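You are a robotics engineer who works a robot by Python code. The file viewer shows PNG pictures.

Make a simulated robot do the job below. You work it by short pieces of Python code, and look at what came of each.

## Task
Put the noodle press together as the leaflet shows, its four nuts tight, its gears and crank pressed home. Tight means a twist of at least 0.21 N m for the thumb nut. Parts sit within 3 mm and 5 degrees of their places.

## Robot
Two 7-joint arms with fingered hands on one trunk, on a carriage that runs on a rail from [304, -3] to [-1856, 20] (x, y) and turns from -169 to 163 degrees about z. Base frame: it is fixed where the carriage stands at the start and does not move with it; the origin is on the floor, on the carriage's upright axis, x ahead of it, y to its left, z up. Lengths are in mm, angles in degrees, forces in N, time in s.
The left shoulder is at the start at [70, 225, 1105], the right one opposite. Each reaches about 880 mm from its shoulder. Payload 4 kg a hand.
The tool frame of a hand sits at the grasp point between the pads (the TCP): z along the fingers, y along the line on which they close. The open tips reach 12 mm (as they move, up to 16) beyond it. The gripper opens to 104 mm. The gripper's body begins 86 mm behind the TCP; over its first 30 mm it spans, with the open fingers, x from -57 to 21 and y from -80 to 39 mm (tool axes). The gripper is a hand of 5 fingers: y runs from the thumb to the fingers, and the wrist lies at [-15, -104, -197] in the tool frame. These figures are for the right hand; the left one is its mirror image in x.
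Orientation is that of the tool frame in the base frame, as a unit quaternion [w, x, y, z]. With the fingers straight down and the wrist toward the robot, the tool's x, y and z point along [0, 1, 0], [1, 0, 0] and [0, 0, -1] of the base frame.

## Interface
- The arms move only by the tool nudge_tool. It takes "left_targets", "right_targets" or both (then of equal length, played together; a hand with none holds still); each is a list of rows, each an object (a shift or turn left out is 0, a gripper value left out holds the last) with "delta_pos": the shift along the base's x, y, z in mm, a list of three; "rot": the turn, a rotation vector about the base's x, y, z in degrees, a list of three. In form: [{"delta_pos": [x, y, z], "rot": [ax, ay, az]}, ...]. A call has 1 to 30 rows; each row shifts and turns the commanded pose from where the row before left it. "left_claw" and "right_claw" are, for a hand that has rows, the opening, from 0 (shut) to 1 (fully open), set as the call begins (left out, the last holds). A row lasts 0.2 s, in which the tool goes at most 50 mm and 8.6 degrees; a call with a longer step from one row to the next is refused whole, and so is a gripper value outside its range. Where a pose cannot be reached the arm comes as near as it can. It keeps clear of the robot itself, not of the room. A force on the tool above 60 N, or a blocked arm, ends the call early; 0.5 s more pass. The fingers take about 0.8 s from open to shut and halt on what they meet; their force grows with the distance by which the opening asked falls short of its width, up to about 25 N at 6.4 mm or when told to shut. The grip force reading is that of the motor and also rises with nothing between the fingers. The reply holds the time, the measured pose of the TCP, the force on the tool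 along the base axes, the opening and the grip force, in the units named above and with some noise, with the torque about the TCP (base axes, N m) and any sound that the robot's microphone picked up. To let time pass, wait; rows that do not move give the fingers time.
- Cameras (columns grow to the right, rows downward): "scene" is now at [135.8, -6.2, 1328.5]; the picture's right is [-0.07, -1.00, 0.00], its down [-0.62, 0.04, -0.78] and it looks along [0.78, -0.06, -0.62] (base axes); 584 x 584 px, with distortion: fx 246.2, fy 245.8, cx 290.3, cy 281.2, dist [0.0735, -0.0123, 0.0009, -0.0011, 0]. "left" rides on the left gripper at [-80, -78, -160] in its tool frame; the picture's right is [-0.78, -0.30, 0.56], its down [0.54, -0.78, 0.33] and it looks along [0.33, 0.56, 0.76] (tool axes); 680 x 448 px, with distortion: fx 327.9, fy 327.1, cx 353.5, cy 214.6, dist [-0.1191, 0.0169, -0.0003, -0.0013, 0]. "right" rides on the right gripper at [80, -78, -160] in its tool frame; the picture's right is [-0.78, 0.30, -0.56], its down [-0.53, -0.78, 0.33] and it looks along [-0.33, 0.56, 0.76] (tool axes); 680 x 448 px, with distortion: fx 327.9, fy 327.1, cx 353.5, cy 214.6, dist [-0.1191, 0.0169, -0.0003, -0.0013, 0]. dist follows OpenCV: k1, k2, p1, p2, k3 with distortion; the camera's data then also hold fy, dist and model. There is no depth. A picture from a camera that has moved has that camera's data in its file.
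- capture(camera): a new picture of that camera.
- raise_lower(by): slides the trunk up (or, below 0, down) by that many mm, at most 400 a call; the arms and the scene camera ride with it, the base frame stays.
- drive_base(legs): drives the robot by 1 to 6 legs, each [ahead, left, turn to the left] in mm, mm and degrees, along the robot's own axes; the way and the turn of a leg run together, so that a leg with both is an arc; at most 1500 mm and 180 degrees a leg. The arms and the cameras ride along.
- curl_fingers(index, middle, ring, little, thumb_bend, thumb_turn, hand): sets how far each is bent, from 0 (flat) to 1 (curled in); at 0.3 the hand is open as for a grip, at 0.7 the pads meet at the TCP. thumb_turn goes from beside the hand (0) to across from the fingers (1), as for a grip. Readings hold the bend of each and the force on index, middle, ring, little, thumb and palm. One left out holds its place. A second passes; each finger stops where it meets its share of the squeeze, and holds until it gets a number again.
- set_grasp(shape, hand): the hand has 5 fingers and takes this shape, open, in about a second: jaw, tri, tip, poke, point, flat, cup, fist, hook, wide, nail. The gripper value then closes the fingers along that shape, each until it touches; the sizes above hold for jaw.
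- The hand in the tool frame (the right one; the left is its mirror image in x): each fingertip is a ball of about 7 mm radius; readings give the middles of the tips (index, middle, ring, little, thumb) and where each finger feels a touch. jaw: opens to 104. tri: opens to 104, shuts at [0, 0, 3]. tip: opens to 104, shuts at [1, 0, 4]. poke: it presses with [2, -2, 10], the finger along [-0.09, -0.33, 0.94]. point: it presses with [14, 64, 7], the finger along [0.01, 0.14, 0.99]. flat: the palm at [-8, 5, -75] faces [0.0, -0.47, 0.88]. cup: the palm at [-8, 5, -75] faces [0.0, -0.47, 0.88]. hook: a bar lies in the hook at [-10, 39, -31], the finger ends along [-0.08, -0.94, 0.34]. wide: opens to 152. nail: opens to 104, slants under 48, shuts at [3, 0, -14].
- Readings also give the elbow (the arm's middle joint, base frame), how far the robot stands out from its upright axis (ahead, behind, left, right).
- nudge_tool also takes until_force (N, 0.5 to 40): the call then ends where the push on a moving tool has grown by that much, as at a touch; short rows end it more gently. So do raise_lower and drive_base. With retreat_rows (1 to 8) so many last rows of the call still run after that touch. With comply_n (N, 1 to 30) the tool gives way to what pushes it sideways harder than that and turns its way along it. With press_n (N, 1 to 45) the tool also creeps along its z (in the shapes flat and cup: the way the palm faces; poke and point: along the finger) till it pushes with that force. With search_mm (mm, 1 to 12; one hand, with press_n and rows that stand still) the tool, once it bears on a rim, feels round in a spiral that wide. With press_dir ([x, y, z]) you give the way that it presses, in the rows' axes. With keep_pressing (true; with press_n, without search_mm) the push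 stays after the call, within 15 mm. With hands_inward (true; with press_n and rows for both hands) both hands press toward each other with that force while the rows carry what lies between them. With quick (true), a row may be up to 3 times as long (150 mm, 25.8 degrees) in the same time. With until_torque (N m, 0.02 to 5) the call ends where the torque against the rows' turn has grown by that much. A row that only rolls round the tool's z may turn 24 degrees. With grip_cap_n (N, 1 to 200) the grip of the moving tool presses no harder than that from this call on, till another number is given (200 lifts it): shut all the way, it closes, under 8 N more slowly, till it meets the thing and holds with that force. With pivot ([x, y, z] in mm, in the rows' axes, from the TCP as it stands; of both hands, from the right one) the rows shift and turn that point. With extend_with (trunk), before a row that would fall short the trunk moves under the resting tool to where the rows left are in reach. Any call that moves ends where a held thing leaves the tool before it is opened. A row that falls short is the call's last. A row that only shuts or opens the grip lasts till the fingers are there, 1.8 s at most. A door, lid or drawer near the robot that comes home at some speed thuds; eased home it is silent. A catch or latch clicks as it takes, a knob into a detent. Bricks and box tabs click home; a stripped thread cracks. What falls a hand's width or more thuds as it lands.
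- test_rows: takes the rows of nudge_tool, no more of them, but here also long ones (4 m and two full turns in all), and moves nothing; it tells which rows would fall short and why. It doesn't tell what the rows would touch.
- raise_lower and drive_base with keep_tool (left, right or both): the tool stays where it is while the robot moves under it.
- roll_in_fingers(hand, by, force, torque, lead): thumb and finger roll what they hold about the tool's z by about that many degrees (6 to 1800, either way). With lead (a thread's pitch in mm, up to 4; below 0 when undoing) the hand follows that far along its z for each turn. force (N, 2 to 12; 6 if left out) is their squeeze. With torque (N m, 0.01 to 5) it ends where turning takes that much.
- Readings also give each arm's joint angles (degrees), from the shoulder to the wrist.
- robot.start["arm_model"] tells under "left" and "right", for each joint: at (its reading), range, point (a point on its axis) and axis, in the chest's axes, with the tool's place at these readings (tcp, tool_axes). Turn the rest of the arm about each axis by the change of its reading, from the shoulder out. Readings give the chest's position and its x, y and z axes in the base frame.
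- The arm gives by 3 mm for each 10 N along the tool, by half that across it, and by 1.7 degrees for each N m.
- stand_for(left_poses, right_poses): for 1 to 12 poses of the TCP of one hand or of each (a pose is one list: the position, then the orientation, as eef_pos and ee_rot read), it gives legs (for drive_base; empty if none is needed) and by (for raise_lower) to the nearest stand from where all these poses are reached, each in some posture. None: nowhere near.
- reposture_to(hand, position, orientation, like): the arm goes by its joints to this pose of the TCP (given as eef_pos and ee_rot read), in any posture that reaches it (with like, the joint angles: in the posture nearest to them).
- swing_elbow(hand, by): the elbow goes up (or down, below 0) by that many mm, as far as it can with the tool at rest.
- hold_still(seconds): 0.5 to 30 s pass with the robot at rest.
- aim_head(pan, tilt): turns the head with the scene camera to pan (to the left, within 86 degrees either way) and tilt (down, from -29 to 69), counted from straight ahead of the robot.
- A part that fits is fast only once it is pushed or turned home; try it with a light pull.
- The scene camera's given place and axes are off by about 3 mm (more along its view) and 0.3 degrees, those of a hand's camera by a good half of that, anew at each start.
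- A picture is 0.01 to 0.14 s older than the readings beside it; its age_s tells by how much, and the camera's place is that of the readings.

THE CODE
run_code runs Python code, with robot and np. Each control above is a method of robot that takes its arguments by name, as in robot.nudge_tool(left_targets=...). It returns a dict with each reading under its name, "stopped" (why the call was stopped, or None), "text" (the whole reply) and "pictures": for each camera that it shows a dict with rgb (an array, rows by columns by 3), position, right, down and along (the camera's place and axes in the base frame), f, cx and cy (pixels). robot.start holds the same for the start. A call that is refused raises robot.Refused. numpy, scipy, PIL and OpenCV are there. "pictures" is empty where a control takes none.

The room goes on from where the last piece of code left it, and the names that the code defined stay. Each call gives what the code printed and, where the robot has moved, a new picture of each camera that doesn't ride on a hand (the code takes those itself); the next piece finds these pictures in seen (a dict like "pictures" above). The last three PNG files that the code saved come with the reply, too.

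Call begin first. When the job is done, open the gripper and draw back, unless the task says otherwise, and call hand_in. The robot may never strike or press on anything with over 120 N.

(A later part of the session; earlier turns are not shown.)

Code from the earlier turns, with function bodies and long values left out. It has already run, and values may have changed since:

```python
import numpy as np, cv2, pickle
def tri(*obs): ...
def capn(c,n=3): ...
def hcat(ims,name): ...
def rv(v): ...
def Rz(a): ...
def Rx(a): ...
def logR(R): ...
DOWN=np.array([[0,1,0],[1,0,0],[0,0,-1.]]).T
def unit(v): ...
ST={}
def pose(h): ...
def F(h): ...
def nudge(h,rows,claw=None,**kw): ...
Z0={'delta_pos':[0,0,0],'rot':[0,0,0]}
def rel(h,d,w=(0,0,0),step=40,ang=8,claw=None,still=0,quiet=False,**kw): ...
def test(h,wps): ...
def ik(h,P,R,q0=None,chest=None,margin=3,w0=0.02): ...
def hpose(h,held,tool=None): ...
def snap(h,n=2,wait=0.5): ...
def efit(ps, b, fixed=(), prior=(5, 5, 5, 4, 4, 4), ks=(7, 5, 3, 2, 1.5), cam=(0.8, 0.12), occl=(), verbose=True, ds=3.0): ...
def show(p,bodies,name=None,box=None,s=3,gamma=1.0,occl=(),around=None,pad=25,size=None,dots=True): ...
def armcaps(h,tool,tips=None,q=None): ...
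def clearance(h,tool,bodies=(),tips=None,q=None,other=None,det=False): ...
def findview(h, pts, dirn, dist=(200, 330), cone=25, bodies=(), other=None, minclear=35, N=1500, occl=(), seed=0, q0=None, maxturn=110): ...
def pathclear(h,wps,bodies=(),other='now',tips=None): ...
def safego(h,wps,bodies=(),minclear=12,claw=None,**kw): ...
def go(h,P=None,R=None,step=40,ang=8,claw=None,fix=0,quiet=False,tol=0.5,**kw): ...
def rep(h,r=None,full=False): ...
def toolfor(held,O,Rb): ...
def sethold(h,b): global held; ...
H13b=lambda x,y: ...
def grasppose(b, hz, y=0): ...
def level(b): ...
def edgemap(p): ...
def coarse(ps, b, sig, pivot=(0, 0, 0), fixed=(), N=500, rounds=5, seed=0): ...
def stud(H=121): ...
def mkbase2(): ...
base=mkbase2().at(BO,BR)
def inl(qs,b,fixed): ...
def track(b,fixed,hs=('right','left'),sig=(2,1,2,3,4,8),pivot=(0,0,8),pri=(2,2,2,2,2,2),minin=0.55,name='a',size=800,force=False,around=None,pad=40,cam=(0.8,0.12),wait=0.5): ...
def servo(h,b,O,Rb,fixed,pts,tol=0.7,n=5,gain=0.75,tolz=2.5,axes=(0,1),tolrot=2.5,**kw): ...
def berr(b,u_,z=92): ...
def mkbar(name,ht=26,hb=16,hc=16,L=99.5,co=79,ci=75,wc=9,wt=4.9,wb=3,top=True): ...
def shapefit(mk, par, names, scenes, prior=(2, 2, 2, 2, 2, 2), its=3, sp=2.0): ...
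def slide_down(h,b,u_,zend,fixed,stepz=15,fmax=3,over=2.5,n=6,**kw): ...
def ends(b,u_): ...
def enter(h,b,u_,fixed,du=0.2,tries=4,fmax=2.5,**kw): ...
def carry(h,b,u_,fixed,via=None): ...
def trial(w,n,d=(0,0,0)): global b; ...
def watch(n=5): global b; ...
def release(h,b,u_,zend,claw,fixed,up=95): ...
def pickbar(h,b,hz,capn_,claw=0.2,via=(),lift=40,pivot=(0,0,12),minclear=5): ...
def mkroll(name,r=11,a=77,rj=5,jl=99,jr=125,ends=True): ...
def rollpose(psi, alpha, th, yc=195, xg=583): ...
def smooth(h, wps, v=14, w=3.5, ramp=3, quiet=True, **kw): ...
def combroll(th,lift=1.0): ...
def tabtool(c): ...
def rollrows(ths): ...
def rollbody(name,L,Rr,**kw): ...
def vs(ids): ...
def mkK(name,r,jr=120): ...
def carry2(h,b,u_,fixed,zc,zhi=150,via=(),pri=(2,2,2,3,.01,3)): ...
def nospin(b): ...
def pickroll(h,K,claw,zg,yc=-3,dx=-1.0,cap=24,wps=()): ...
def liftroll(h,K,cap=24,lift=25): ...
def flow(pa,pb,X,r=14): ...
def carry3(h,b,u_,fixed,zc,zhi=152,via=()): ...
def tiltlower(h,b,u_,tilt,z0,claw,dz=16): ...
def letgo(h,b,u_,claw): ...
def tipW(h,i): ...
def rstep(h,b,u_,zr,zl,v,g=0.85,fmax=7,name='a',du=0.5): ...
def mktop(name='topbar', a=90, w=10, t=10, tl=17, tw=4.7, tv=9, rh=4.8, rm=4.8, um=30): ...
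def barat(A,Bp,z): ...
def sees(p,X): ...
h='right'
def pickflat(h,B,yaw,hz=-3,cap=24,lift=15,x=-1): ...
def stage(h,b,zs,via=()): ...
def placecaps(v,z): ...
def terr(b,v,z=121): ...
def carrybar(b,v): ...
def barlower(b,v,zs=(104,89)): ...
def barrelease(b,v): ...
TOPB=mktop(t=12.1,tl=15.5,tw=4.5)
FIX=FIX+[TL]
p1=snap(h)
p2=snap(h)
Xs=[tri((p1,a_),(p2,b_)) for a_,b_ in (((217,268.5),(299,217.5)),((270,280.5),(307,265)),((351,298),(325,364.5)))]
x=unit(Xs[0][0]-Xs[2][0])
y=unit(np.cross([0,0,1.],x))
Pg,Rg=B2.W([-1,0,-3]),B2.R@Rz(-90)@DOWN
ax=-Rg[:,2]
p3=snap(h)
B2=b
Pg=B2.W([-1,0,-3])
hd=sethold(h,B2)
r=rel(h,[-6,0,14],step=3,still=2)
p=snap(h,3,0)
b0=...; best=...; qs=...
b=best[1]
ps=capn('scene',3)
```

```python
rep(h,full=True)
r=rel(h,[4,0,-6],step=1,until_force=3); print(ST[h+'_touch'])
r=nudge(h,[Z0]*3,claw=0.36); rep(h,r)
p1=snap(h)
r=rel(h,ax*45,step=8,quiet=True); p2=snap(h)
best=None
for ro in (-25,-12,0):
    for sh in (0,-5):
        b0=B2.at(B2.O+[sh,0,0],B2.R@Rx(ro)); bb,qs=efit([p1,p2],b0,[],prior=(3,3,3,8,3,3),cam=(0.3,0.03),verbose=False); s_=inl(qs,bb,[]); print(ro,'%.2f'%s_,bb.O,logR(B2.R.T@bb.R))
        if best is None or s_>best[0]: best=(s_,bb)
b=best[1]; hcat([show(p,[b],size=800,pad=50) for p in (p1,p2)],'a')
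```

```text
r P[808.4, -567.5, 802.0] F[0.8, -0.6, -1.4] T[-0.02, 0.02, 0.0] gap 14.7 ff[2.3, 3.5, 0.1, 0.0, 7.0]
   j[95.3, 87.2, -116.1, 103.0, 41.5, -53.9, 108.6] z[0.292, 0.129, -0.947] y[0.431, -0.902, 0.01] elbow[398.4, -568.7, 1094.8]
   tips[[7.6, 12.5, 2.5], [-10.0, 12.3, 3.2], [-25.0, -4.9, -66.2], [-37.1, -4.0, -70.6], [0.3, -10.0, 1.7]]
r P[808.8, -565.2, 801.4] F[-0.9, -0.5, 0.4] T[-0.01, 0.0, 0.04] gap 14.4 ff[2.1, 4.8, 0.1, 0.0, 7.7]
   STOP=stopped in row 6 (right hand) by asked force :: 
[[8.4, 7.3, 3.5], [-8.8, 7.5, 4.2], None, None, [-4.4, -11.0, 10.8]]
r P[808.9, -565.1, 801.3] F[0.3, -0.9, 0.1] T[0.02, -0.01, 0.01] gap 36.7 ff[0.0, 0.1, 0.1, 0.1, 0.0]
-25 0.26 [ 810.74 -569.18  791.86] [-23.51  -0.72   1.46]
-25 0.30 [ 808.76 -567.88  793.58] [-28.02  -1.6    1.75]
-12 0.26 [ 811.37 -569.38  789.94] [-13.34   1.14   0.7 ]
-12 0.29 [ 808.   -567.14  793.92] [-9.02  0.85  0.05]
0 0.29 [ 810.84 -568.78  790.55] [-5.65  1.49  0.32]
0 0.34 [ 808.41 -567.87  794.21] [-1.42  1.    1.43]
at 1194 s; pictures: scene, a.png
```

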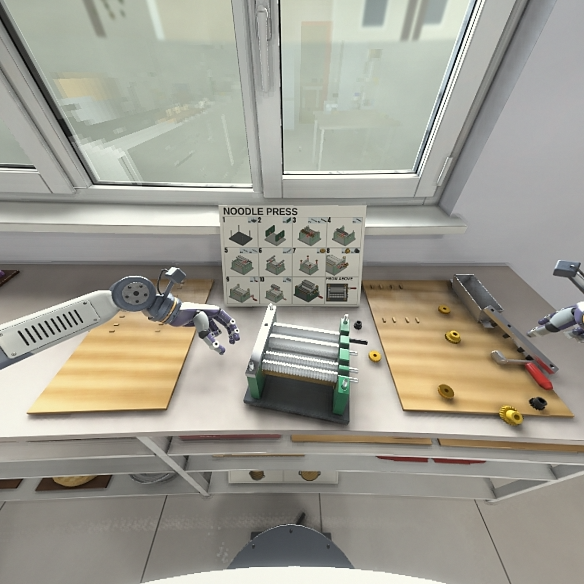

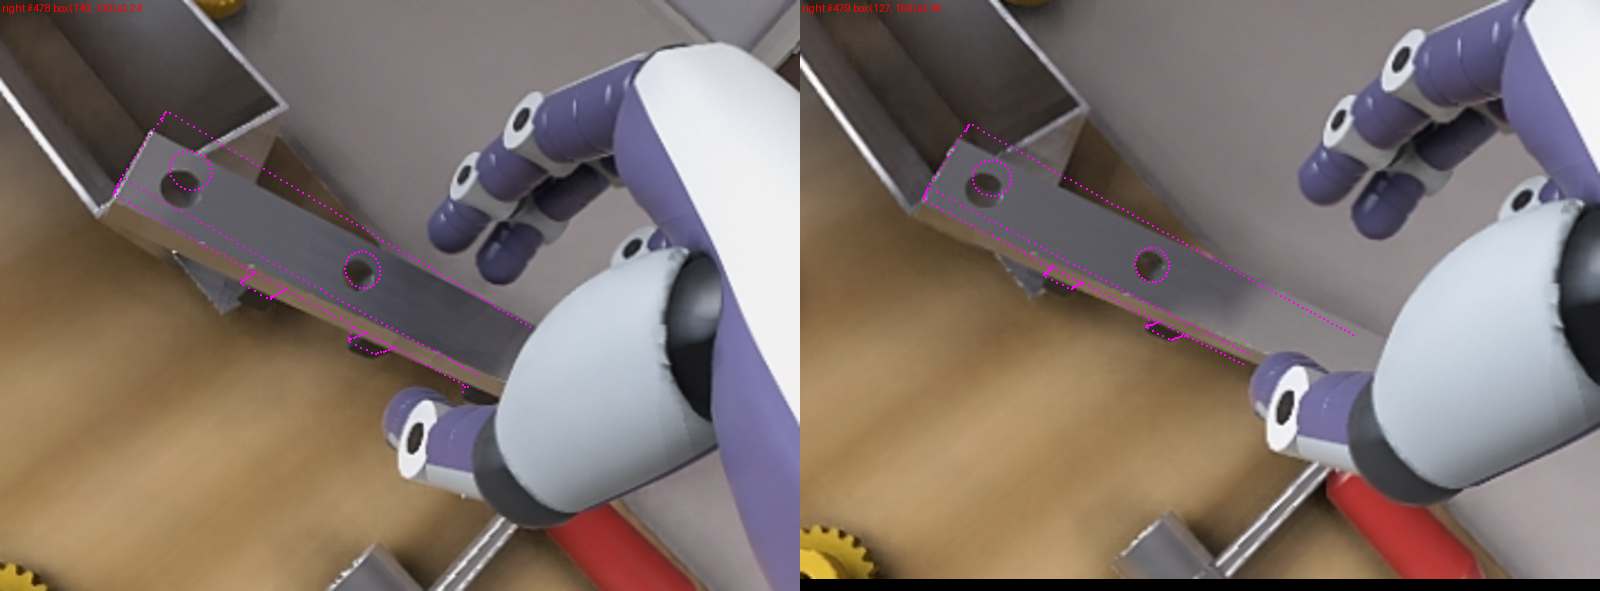

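```python
P,R=pose(h)
safego(h,[(P+[0,0,40],R),([790,-600,880],Rz(10)@DOWN)],FIX+[B2],minclear=10)
p3=snap(h,3)
b0=coarse([p1,p2,p3],B2.at(B2.O+[-5,3,-1],B2.R),(3,3,2,5,2,3),pivot=(0,0,0))
b,qs=efit([p1,p2,p3],b0,[],prior=(2,2,2,5,2,2),cam=(0.4,0.04)); print(b.O,logR(b.R),b.R[2])
hcat([show(qs[1],[b],size=700,pad=40),show(qs[2],[b],size=900,pad=50)],'a')
```

```text
path {'topbar': 59.2} ikerr 0.0 q [ 103.   91. -106.   84.  104.  -51.  -23.]
coarse [ 0.4 -2.4 -1.  -0.   0.   5.1]
efit d [ 0.09 -0.73  0.49  2.02  0.23  0.26] sd [0.3  0.32 0.61 0.5  0.59 0.21] inl 573/671 fixed 0/0 cam [[0.0, -0.4, 0.1, 0.0, 0.0, 0.0], [-0.1, 0.4, -0.1, -0.0, -0.0, -0.0], [0.0, 0.1, 0.0, -0.0, 0.0, -0.0]]
[ 809.8  -568.53  792.34] [  4.66 -18.11  30.97] [ 0.32 -0.01  0.95]
at 1198 s; pictures: scene, a.png
```

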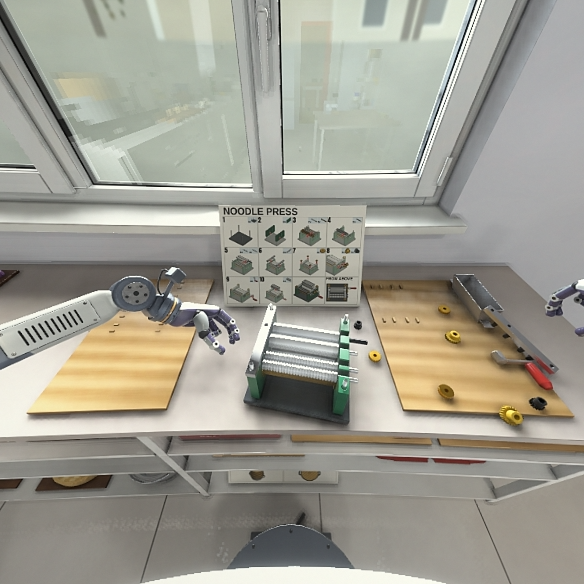

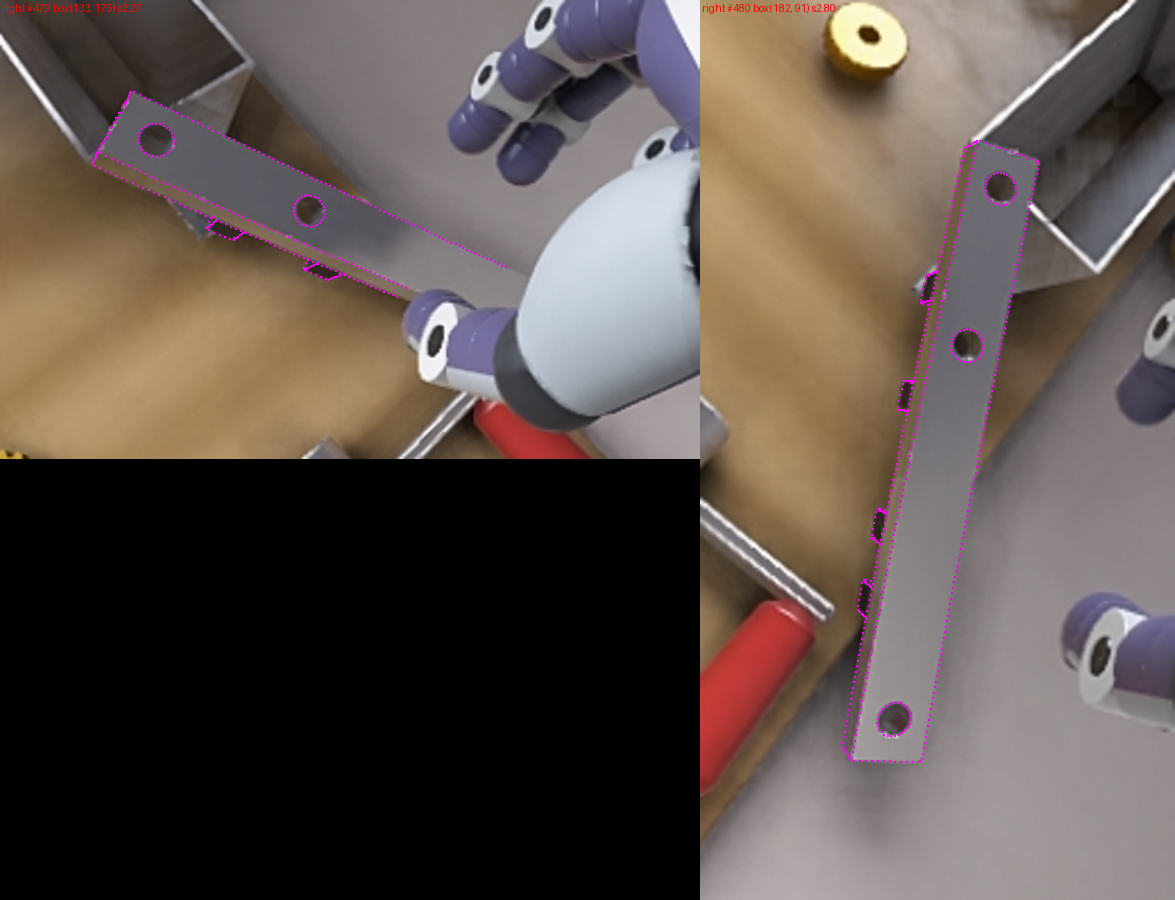

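```python
B2=b; Pg,Rg=B2.W([-1,0,-4.5]),B2.R@Rz(-90)@DOWN; ax=-Rg[:,2]
safego(h,[(Pg+ax*80,Rg),(Pg+ax*30,Rg)],FIX+[B2],claw=0.34,minclear=3,step=25,ang=6)
go(h,Pg+ax*10,Rg,step=5,quiet=True,until_force=3); go(h,Pg,Rg,step=2.5,until_force=3,fix=1,tol=0.8); print(B2.L(pose(h)[0]))
ims=[]
def chk(b,tag,w=0.5):
    b=track(b,[],hs=(h,),pri=(1,1,1,4,1.5,1.5),name=None,pivot=(0,0,-6),sig=(1,1,1.5,6,2,2),minin=.7,wait=w)
    print(tag,'TCP in part',b.L(pose(h)[0]),'rot',logR(B2.R.T@b.R),'%.2f'%b.score,ST[h+'_touch'],ST[h+'_finger forces'],np.round(F(h),1),ST[h+'_fingertips'][4]); ims.append(show(b.qs[0],[b],box=(150,150,420,350),s=2.2)); return b
b=chk(B2,'open')
r=nudge(h,[Z0]*4,claw=0,grip_cap_n=14); b=chk(b,'shut')
hd=sethold(h,b); r=rel(h,[0,0,4],step=1.5,quiet=True); b=chk(b.at(*hpose(h,hd)),'up4')
hcat(ims,'a')
```

```text
path {'rightparts': 23.9, 'topbar': 17.7, 'room': 58.7, 'hopper': 47.9} ikerr 0.0 q [  91.   91. -109.  103.   46.  -50.   98.]
r P[809.4, -569.7, 787.0] F[-0.1, -0.6, -0.6] T[0.01, -0.01, -0.01] gap 35.8 ff[0.0, 0.0, 0.0, 0.1, 0.1]
[-2.59 -0.76 -4.77]
open TCP in part [-3.99 -0.41 -4.88] rot [0.17 0.05 0.01] 0.85 [[8.4, 7.3, 3.5], [-8.8, 7.5, 4.2], None, None, [-4.4, -11.0, 10.8]] [0.0, 0.1, 0.0, 0.1, 0.0, 0.0] [-0.1 -0.1 -0.4] [0.1, -25.9, 3.3]
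coarse [ 1.   1.8 -1.5  1.6  1.8  3.7]
inliers 0.22, after search 0.85
shut TCP in part [-4.89 -2.78 -3.82] rot [1.21 1.19 3.67] 0.85 [[7.7, 6.5, 4.5], [-9.5, 7.6, 4.1], None, None, [-0.7, -12.7, 2.5]] [6.8, 6.0, 0.1, 0.0, 12.7, 0.0] [-0.4 -0.6 -0.2] [0.2, -17.6, 3.3]
up4 TCP in part [-2.6  -3.91 -3.86] rot [1.65 1.06 3.66] 0.82 [[7.8, 6.8, 4.4], [-8.5, 8.4, 4.3], None, None, [-0.1, -13.3, 2.8]] [6.7, 6.1, 0.0, 0.0, 12.6, 0.0] [ 0.6  0.  -0.2] [0.2, -17.6, 3.3]
at 1210 s; pictures: scene, a.png
```

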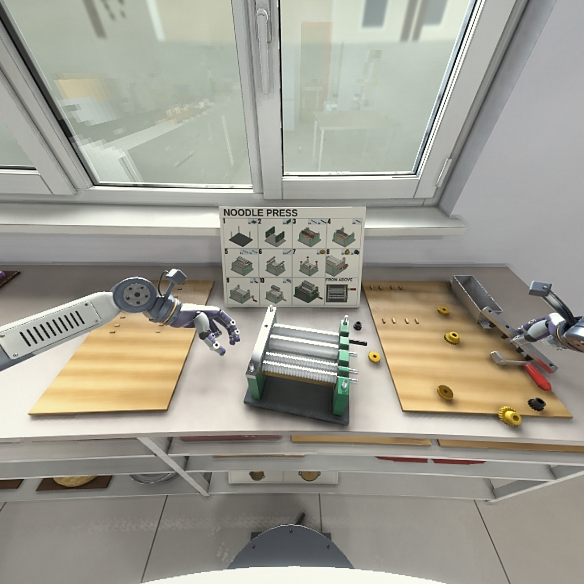

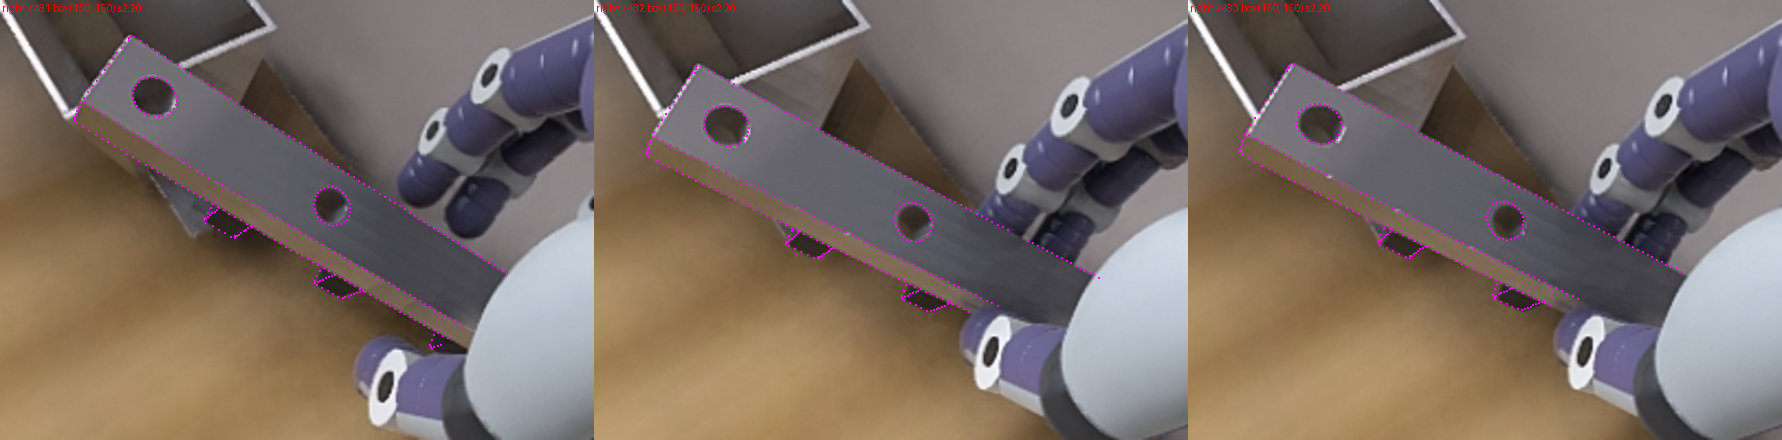

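```python
import inspect
rep(h,full=True); ims=[]
b=chk(b,'now'); p=snap(h); ps=snap('scene') if False else None
sc=robot.capture(camera='scene')['pictures']['scene']
from PIL import Image
Image.fromarray(p['rgb']).resize((1360,896)).save('a.png'); Image.fromarray(sc['rgb']).resize((1168,1168)).save('b.png')
print(b.O,logR(b.R),pose(h))
```

```text
r P[811.8, -568.9, 790.2] F[0.6, 0.0, -0.2] T[-0.01, -0.01, 0.0] gap 14.4 ff[6.7, 6.1, 0.0, 0.0, 12.6]
   j[83.1, 87.2, -106.0, 100.3, 41.9, -47.5, 103.3] z[0.272, 0.156, -0.95] y[0.516, -0.856, 0.007] elbow[398.8, -570.4, 1096.5]
   tips[[8.8, 10.6, 4.1], [-9.2, 12.9, 4.0], [-25.2, -4.8, -65.7], [-36.3, -6.5, -70.7], [0.2, -17.6, 3.3]]
now TCP in part [-2.32 -4.2  -4.44] rot [1.53 0.61 3.76] 0.84 [[8.1, 7.6, 4.7], [-8.9, 8.0, 4.3], None, None, [-0.9, -13.5, 2.6]] [6.7, 5.9, 0.0, 0.0, 12.7, 0.0] [ 0.6  0.  -1.4] [0.2, -17.6, 3.3]
[ 809.96 -564.97  795.03] [  5.39 -17.3   34.96] (array([ 811.7, -568.9,  790.1]), array([[ 0.81,  0.52,  0.27],
       [ 0.49, -0.86,  0.16],
       [ 0.31,  0.01, -0.95]]))
at 1211 s; pictures: scene, a.png, b.png
```

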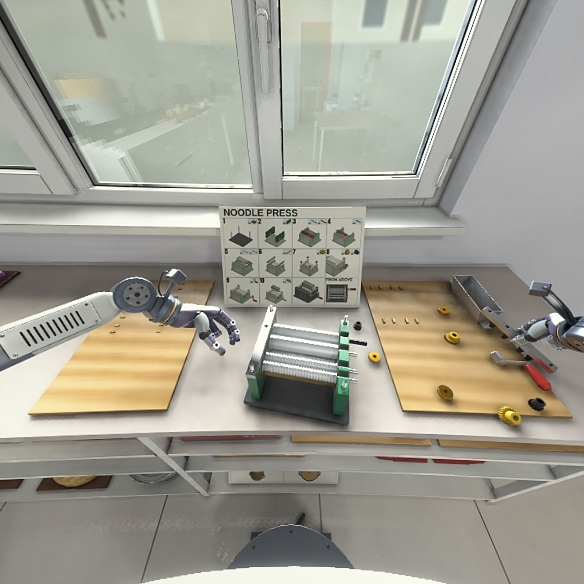

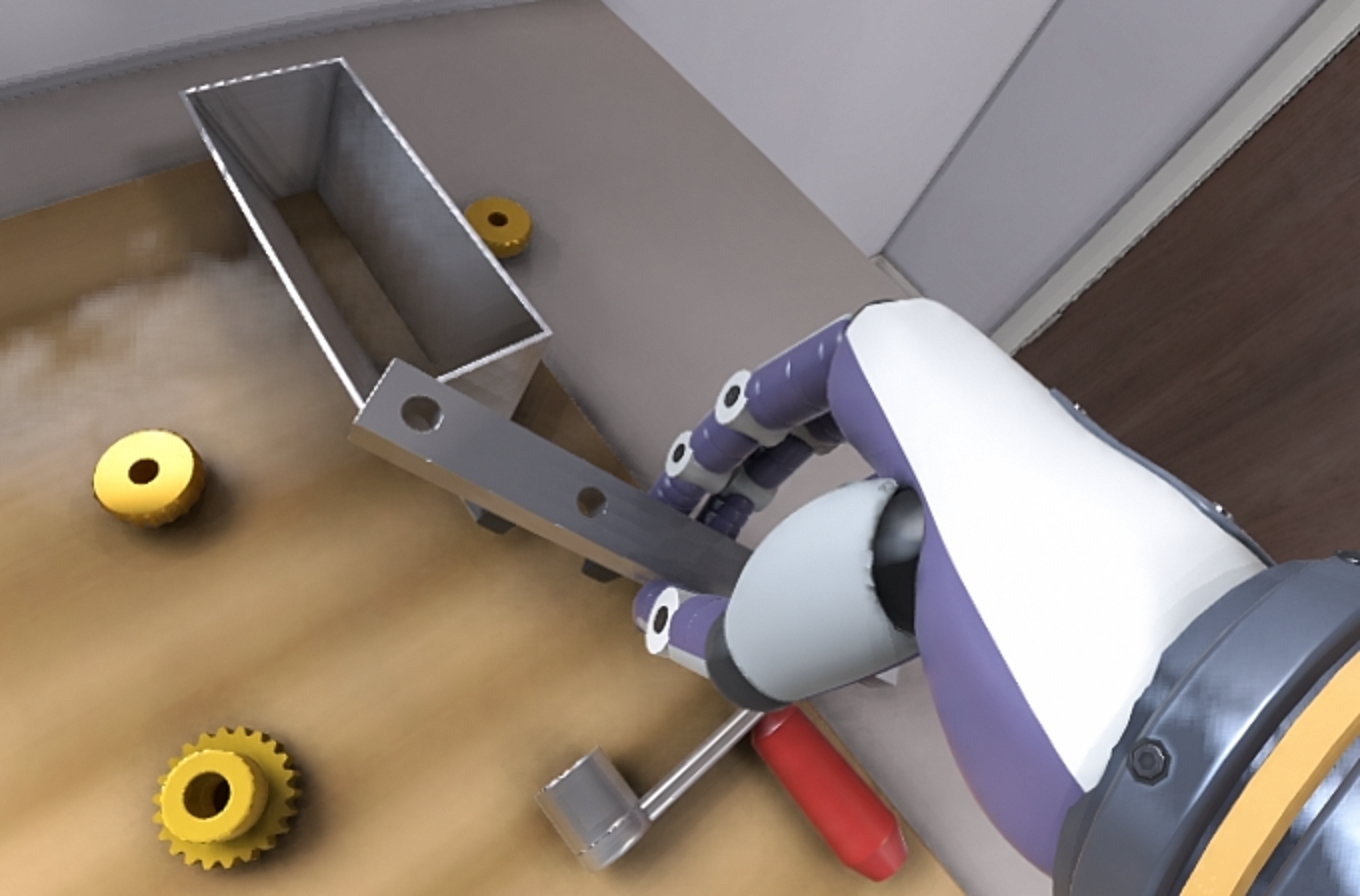

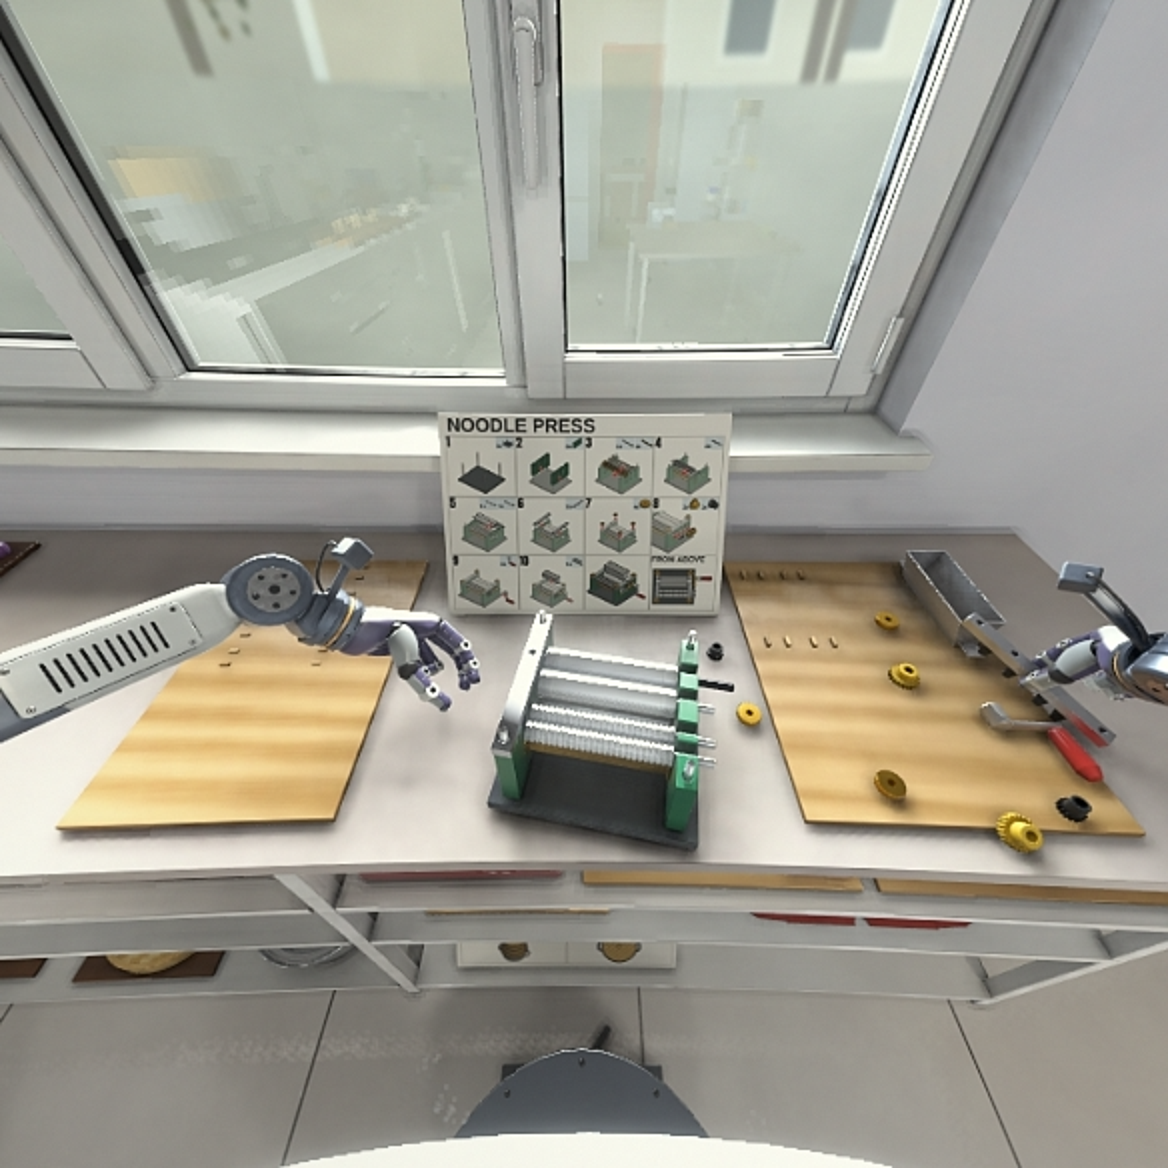

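```python
ims=[]
hd=sethold(h,b); r=rel(h,[0,0,10],step=2,quiet=True); print(r['stopped']); b=chk(b.at(*hpose(h,hd)),'up10')
hd=sethold(h,b); P,R=pose(h)
w=logR(level(b).R@b.R.T); print(w)
Pt,Rt=toolfor(hd,b.O+[-6,-4,14],rv(w*0.5)@b.R); print(test(h,[(Pt,Rt)]))
r=smooth(h,[(Pt,Rt)],v=4,w=1.5); print(r['stopped']); b=chk(b.at(*hpose(h,hd)),'half level')
hcat(ims,'a'); print(b.O,logR(b.R))
```

```text
None
up10 TCP in part [-2.95 -3.1  -4.67] rot [0.91 0.71 3.55] 0.86 [[8.6, 6.9, 3.8], [-8.5, 7.4, 4.6], None, None, [-0.2, -13.3, 2.9]] [6.7, 6.0, 0.0, 0.0, 12.7, 0.0] [ 0.4  0.1 -1.4] [0.2, -17.6, 3.3]
[-9.65 14.89  0.1 ]
every row is in reach
right fingertips at the last pose, as now bent (base frame): [[817.0, -578.0, 814.0], [803.0, -589.0, 811.0], [770.0, -587.0, 876.0], [759.0, -593.0, 879.0], [795.0, -558.0, 813.0]]
None
half level TCP in part [-4.17 -2.83 -3.83] rot [0.69 9.8  3.79] 0.85 [[9.0, 5.1, 4.3], [-7.1, 7.5, 5.0], None, None, [0.2, -13.4, 2.4]] [6.1, 7.0, 0.0, 0.1, 13.2, 0.0] [ 0.1  0.4 -0.8] [0.2, -17.6, 3.3]
[ 804.85 -569.51  820.98] [ 2.06 -8.55 35.  ]
at 1215 s; pictures: scene, a.png
```

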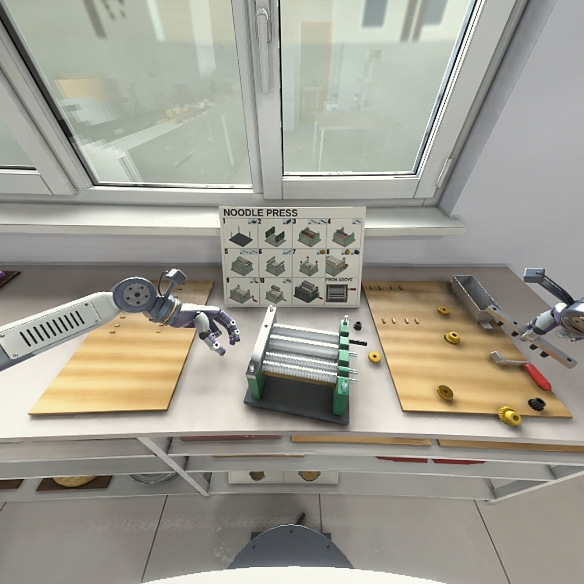

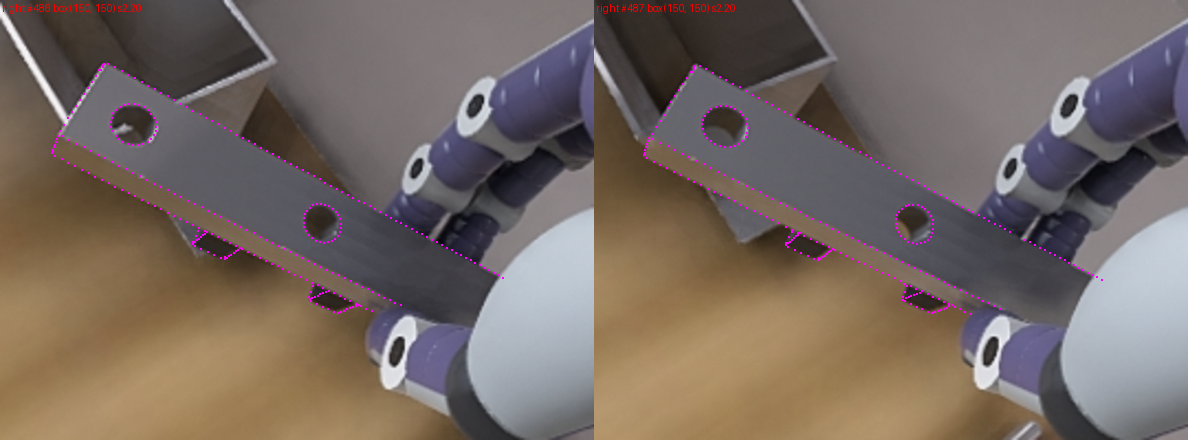

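```python
ims=[]
for O,yw in (([775,-545,818],22),([768,-470,814],5)):
    hd=sethold(h,b); Pt,Rt=toolfor(hd,np.array(O,float),Rz(yw)); t=test(h,[(Pt,Rt)]); assert 'every row' in t,t
    r=smooth(h,[(Pt,Rt)],v=9,w=2); print(r['stopped']); b=chk(b.at(*hpose(h,hd)),str(O))
    if r['stopped'] or b.score<.7: break
hcat(ims,'a'); print(b.O,logR(b.R)); rep(h,full=True)
```

```text
None
[775, -545, 818] TCP in part [-4.99 -2.98 -3.56] rot [-0.7  18.54 -9.11] 0.88 [[9.1, 6.6, 3.7], [-7.7, 8.1, 4.4], None, None, [0.2, -12.5, 2.4]] [6.2, 7.0, 0.0, 0.0, 13.2, 0.0] [ 0.4 -0.7 -1. ] [0.2, -17.6, 3.3]
None
[768, -470, 814] TCP in part [-4.93 -4.64 -2.41] rot [ -3.17  18.14 -26.63] 0.88 [[10.0, 7.6, 3.6], [-8.3, 7.8, 4.0], None, None, [0.5, -12.9, 2.8]] [6.8, 7.0, 0.0, 0.0, 13.8, 0.0] [ 0.4  0.1 -0.9] [0.8, -17.5, 3.7]
[ 766.96 -469.12  812.86] [0.76 0.13 4.51]
r P[762.4, -474.1, 810.4] F[0.4, 0.1, -0.9] T[0.01, 0.0, -0.02] gap 14.3 ff[6.8, 7.0, 0.0, 0.0, 13.8]
   j[83.2, 71.4, -100.4, 109.8, 52.0, -98.5, 130.1] z[0.022, -0.016, -1.0] y[0.024, -1.0, 0.016] elbow[492.6, -546.0, 1088.2]
   tips[[9.8, 11.5, 3.6], [-7.5, 12.1, 4.4], [-25.8, -4.5, -65.4], [-36.3, -6.5, -70.7], [0.8, -17.5, 3.7]]
at 1221 s; pictures: scene, a.png
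```

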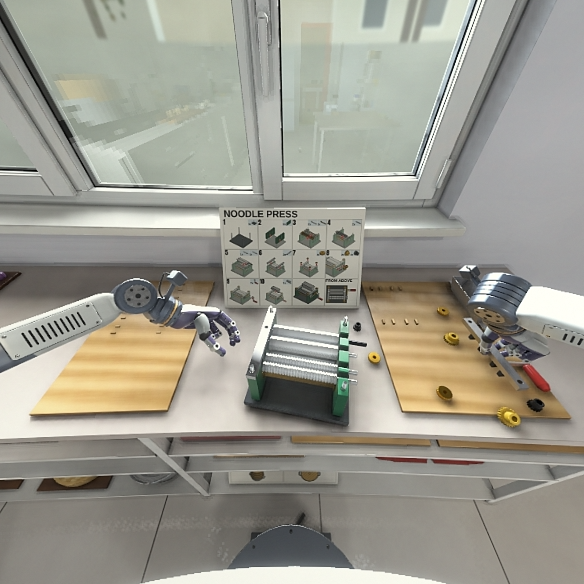

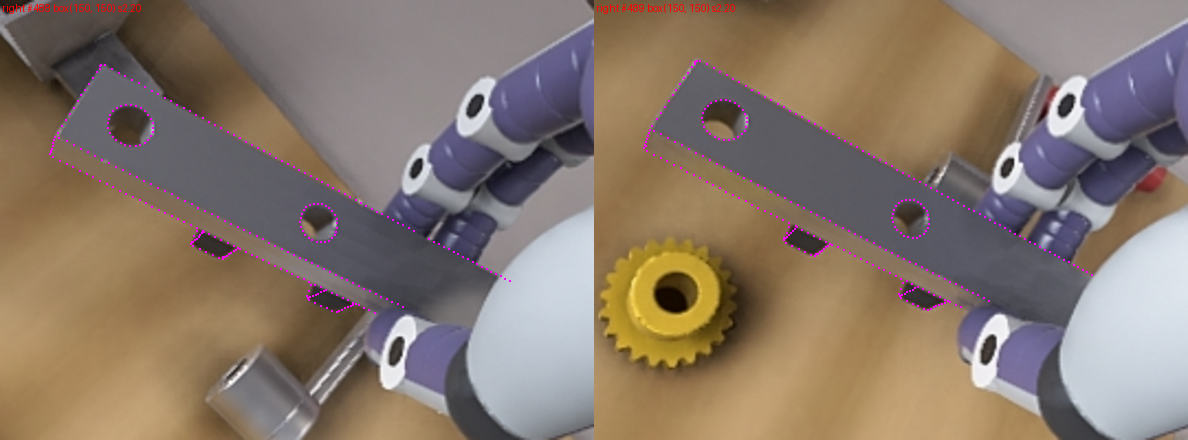

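```python
for j in robot.start['arm_model']['right'].get('joints',[]) if isinstance(robot.start['arm_model']['right'],dict) else []: print(j.get('range'),end=' ')
print()
hd=sethold(h,b); q=np.array(ST['right_joint angles'],float)
for O,yw in (([765,-440,812],3),([760,-400,810],0),([765,-360,806],-4),([770,-330,800],-8),([775,-298,792],-10.8)):
    T=toolfor(hd,np.array(O,float),Rz(yw)); q,e=ik('right',*T,q); print(O,np.round(q),np.round(e,2), test(h,[T])[:60])
for O in ([750,-395,778],[770,-330,778],[775,-298,778]):
    q,e=ik('right',np.array(O,float),Rz(85)@DOWN,[78,25,-85,106,80,-56,0]); print(O,np.round(q),e)
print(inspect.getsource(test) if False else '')
```

```text
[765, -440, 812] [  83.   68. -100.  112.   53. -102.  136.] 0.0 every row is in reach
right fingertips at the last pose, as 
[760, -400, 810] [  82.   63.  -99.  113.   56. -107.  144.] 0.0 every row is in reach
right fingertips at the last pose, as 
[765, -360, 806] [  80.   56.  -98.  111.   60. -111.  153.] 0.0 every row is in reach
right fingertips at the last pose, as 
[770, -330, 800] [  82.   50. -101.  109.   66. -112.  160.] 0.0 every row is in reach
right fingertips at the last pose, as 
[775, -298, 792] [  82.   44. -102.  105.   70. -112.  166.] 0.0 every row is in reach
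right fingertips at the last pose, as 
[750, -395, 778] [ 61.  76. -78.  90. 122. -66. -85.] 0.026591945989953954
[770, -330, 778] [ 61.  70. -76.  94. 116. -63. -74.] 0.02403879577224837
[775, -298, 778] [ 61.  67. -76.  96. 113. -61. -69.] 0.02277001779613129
at 1221 s; pictures: scene
```

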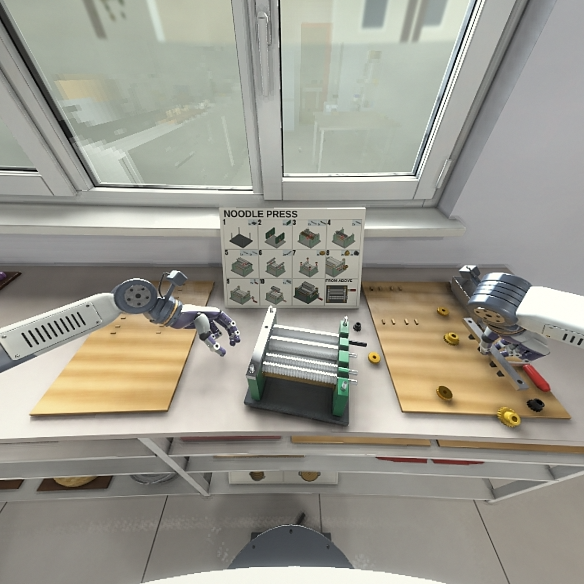

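```python
ims=[]
for O,yw in (([768,-385,811],2),([776,-304,795],-3)):
    hd=sethold(h,b); Pt,Rt=toolfor(hd,np.array(O,float),Rz(yw)); t=test(h,[(Pt,Rt)]); assert 'every row' in t,t
    r=smooth(h,[(Pt,Rt)],v=9,w=2); print(r['stopped']); b=chk(b.at(*hpose(h,hd)),str(O))
    if r['stopped'] or b.score<.7: break
hcat(ims,'a'); print(b.O,logR(b.R)); rep(h,full=True)
```

```text
None
[768, -385, 811] TCP in part [-4.67 -3.46 -2.91] rot [ -4.33  18.42 -29.18] 0.88 [[10.1, 6.9, 4.6], [-8.0, 7.9, 3.7], None, None, [1.1, -12.5, 3.4]] [6.8, 7.0, 0.0, 0.0, 13.7, 0.0] [ 0.5 -0.7 -1.3] [0.8, -17.5, 3.7]
None
[776, -304, 795] TCP in part [-3.36 -2.45 -3.04] rot [ -5.15  18.62 -34.68] 0.90 [[10.0, 6.3, 4.0], [-9.1, 8.4, 3.8], None, None, [0.5, -13.5, 2.3]] [6.8, 6.3, 0.0, 0.0, 13.1, 0.1] [-0.1  0.9 -0.8] [0.0, -17.5, 3.7]
[ 774.15 -305.57  794.1 ] [-0.05  0.61 -3.72]
r P[770.6, -307.8, 791.1] F[-0.1, 0.9, -0.8] T[-0.01, 0.0, 0.02] gap 14.3 ff[6.8, 6.3, 0.0, 0.0, 13.1]
   j[82.8, 46.7, -102.0, 109.3, 65.0, -111.5, 159.6] z[0.02, -0.031, -0.999] y[-0.104, -0.994, 0.029] elbow[610.3, -466.4, 1067.9]
   tips[[9.8, 11.5, 3.6], [-9.1, 11.5, 4.9], [-25.8, -4.5, -65.4], [-36.3, -6.5, -70.7], [0.0, -17.5, 3.7]]
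at 1228 s; pictures: scene, a.png
```

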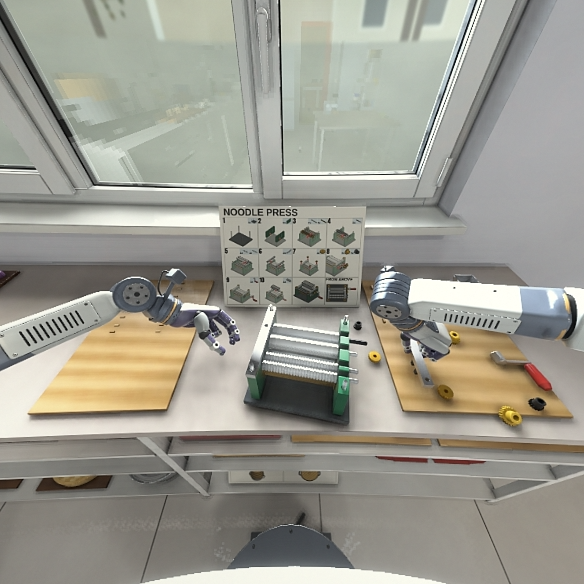

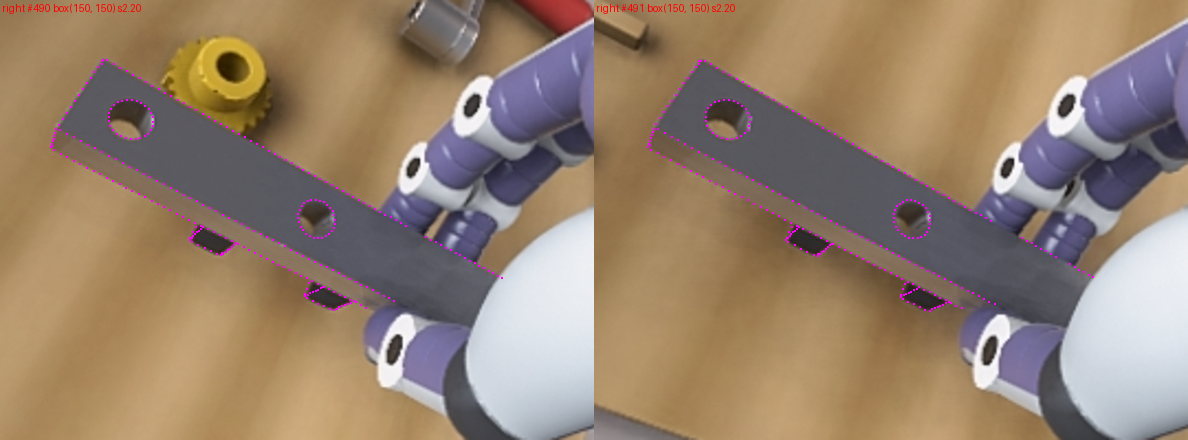

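```python
hd=sethold(h,b); zs=778.3
r=rel(h,[0,0,-21],step=2,until_force=3.5); b=b.at(*hpose(h,hd)); print(b.O)
r=nudge(h,[Z0]*3,claw=0.36); r=rel(h,[0,0,70],step=10,quiet=True)
b=level(b); b=b.at([b.O[0],b.O[1],zs],b.R)
b=track(b,[],hs=(h,),pri=(2,2,0.7,.3,.3,1),size=800,pivot=(0,0,0),name='b'); print(b.O,logR(b.R),'%.2f'%b.score)
assert b.score>.6
P=b.O+[0,0,90]; wps=[(P,b.R@Rz(-30)@DOWN),(P,b.R@Rz(30)@DOWN),(P-[0,0,45],b.R@Rz(90)@DOWN)]
safego(h,wps,FIX+[b],minclear=8); p1=b.qs[0]; p2=snap(h)
Bs,qs=efit([p1,p2],level(b),[],prior=(2,2,2,.3,.3,1),cam=(0.5,0.05)); print(Bs.O,logR(Bs.R)); show(qs[1],[Bs],'a',size=800); rep(h,full=True)
```

```text
r P[770.9, -305.8, 773.2] F[0.7, -0.2, 0.5] T[0.01, 0.05, -0.02] gap 14.6 ff[6.9, 5.9, 0.1, 0.0, 13.1]
   STOP=stopped in row 11 (right hand) by asked force :: 
[ 774.45 -303.58  776.2 ]
[ 774.86 -304.32  778.07] [-0.03  0.04 -2.14] 0.94
path {'topbar': 35.4} ikerr 0.0 q [  96.   68. -111.   98.  127.  -59.  -75.]
efit d [-1.07 -0.34 -1.51  0.01  0.01  0.07] sd [0.41 0.4  0.74 0.27 0.23 0.13] inl 340/386 fixed 0/0 cam [[0.5, 0.4, 0.2, -0.0, 0.0, -0.0], [0.6, 0.5, 0.1, -0.0, 0.0, -0.0]]
[ 773.78 -304.62  776.56] [ 0.01  0.01 -2.06]
r P[775.0, -305.6, 823.5] F[0.2, 1.0, -1.2] T[0.0, -0.03, 0.0] gap 37.5 ff[0.1, 0.0, 0.0, 0.0, 0.0]
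   j[97.7, 68.0, -114.3, 97.6, 128.6, -57.9, -75.8] z[-0.002, 0.004, -1.0] y[0.038, 0.999, 0.004] elbow[509.2, -537.1, 1115.8]
   tips[[8.9, 24.7, 3.6], [-8.7, 25.1, 3.7], [-25.4, -6.8, -54.5], [-35.6, -9.0, -62.4], [-0.1, -27.0, 2.6]]
at 1242 s; pictures: scene, b.png, a.png
```

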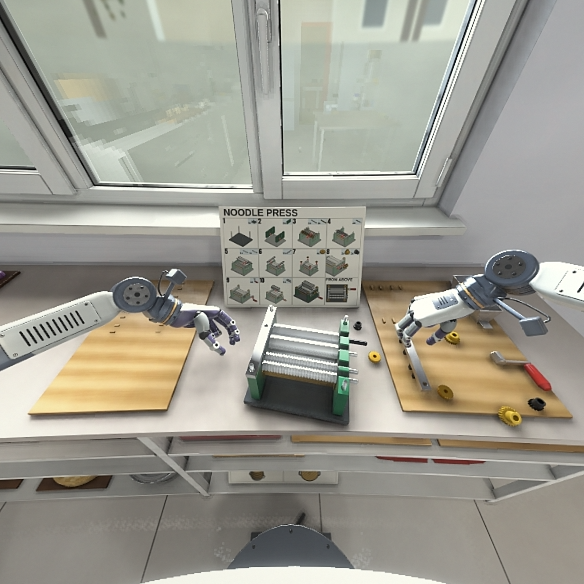

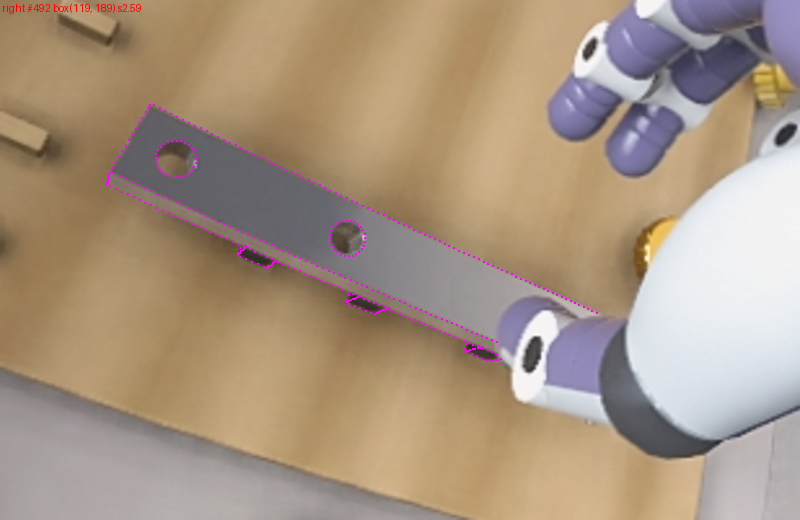

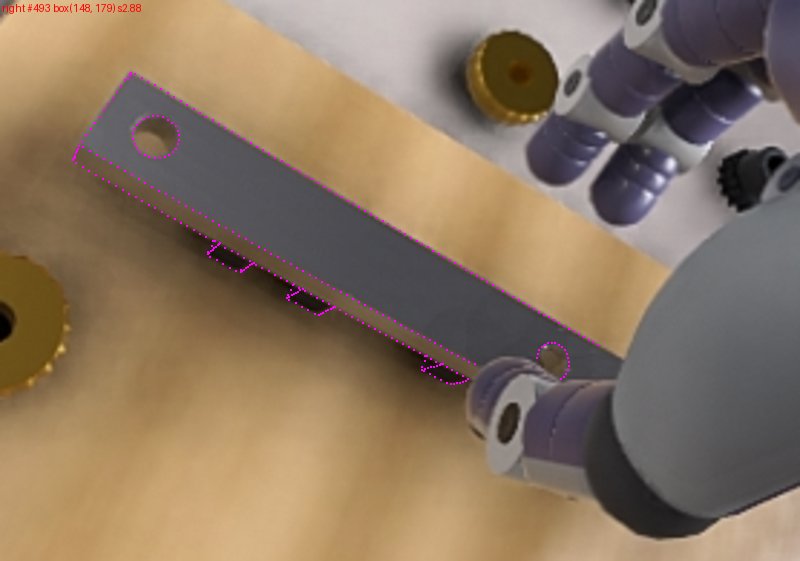

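```python
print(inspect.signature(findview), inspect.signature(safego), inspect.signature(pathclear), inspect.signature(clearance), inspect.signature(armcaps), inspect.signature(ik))
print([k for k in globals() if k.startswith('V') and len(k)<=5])
oth=placecaps(-90,135)+placecaps(-90,100)
pts=base.W([[-85,-90,125],[85,-90,125],[-85,-90,90],[85,-90,90]])
res=findview('left',pts,unit(np.array([0.35,-0.75,-0.55])),230,30,FIX,oth,25)
print(res)
```

```text
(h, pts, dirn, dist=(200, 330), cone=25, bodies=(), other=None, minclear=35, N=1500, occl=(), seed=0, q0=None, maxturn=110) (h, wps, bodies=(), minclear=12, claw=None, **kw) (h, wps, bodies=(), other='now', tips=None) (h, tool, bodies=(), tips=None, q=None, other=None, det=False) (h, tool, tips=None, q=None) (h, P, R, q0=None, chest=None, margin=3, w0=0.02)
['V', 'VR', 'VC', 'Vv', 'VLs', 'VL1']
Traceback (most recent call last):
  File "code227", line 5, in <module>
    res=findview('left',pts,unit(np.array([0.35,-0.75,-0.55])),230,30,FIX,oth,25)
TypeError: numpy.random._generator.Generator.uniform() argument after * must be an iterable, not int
at 1242 s; pictures: none, as the robot has not moved
```

```python
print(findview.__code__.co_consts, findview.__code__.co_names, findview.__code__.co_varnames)
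for dn in ([0.35,-0.6,-0.7],[-0.35,0.6,0.7]):
    try:
        res=findview('left',pts,unit(np.array(dn)),(190,290),25,FIX,oth,25,N=600); print(dn,res)
    except Exception as e: print(dn,'err',e)
```

```text
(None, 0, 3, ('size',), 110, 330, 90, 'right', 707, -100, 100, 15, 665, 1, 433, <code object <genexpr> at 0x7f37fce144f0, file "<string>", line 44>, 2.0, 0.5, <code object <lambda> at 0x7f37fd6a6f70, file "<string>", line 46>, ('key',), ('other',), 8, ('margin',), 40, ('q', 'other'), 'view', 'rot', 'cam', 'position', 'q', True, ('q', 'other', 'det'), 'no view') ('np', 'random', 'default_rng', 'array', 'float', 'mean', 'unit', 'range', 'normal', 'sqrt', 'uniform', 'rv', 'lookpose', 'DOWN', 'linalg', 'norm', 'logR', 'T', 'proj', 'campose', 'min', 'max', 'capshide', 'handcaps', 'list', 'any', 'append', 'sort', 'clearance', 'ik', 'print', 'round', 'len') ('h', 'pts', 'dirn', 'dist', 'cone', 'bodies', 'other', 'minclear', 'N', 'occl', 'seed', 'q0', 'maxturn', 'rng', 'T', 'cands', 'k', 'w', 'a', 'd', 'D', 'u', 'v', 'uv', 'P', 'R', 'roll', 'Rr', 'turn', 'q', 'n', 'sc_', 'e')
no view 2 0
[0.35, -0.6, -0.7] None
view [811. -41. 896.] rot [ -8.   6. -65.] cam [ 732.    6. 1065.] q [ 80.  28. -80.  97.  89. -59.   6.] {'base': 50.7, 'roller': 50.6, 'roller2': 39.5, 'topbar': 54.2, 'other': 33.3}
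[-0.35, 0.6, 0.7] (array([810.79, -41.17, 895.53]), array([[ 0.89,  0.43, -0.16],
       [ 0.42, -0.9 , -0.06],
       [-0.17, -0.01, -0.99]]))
at 1242 s; pictures: none, as the robot has not moved
```

```python
cand=[]
for dn in ([0.1,0.75,0.62],[-0.2,0.75,0.6],[0.35,0.7,0.6]):
    res=findview('left',pts,unit(np.array(dn)),(210,320),15,FIX,oth,40,N=900); cand.append(res)
```

```text
view [610. -48. 948.] rot [-42.  66.  64.] cam [ 735.   46. 1059.] q [ 87.  41. -87. 131. 105. -59. 160.] {}
view [792. -13. 934.] rot [-29. -23. -57.] cam [ 670.   94. 1037.] q [ 61.  48. -69. 118.  75. -27.  11.] {'topbar': 57.0, 'other': 46.1}
view [871. -76. 895.] rot [ -11.    0. -102.] cam [ 831.   34. 1048.] q [ 77.  10. -70.  60. 110. -77. -55.] {'base': 52.1, 'plate': 57.5}
at 1242 s; pictures: none, as the robot has not moved
```

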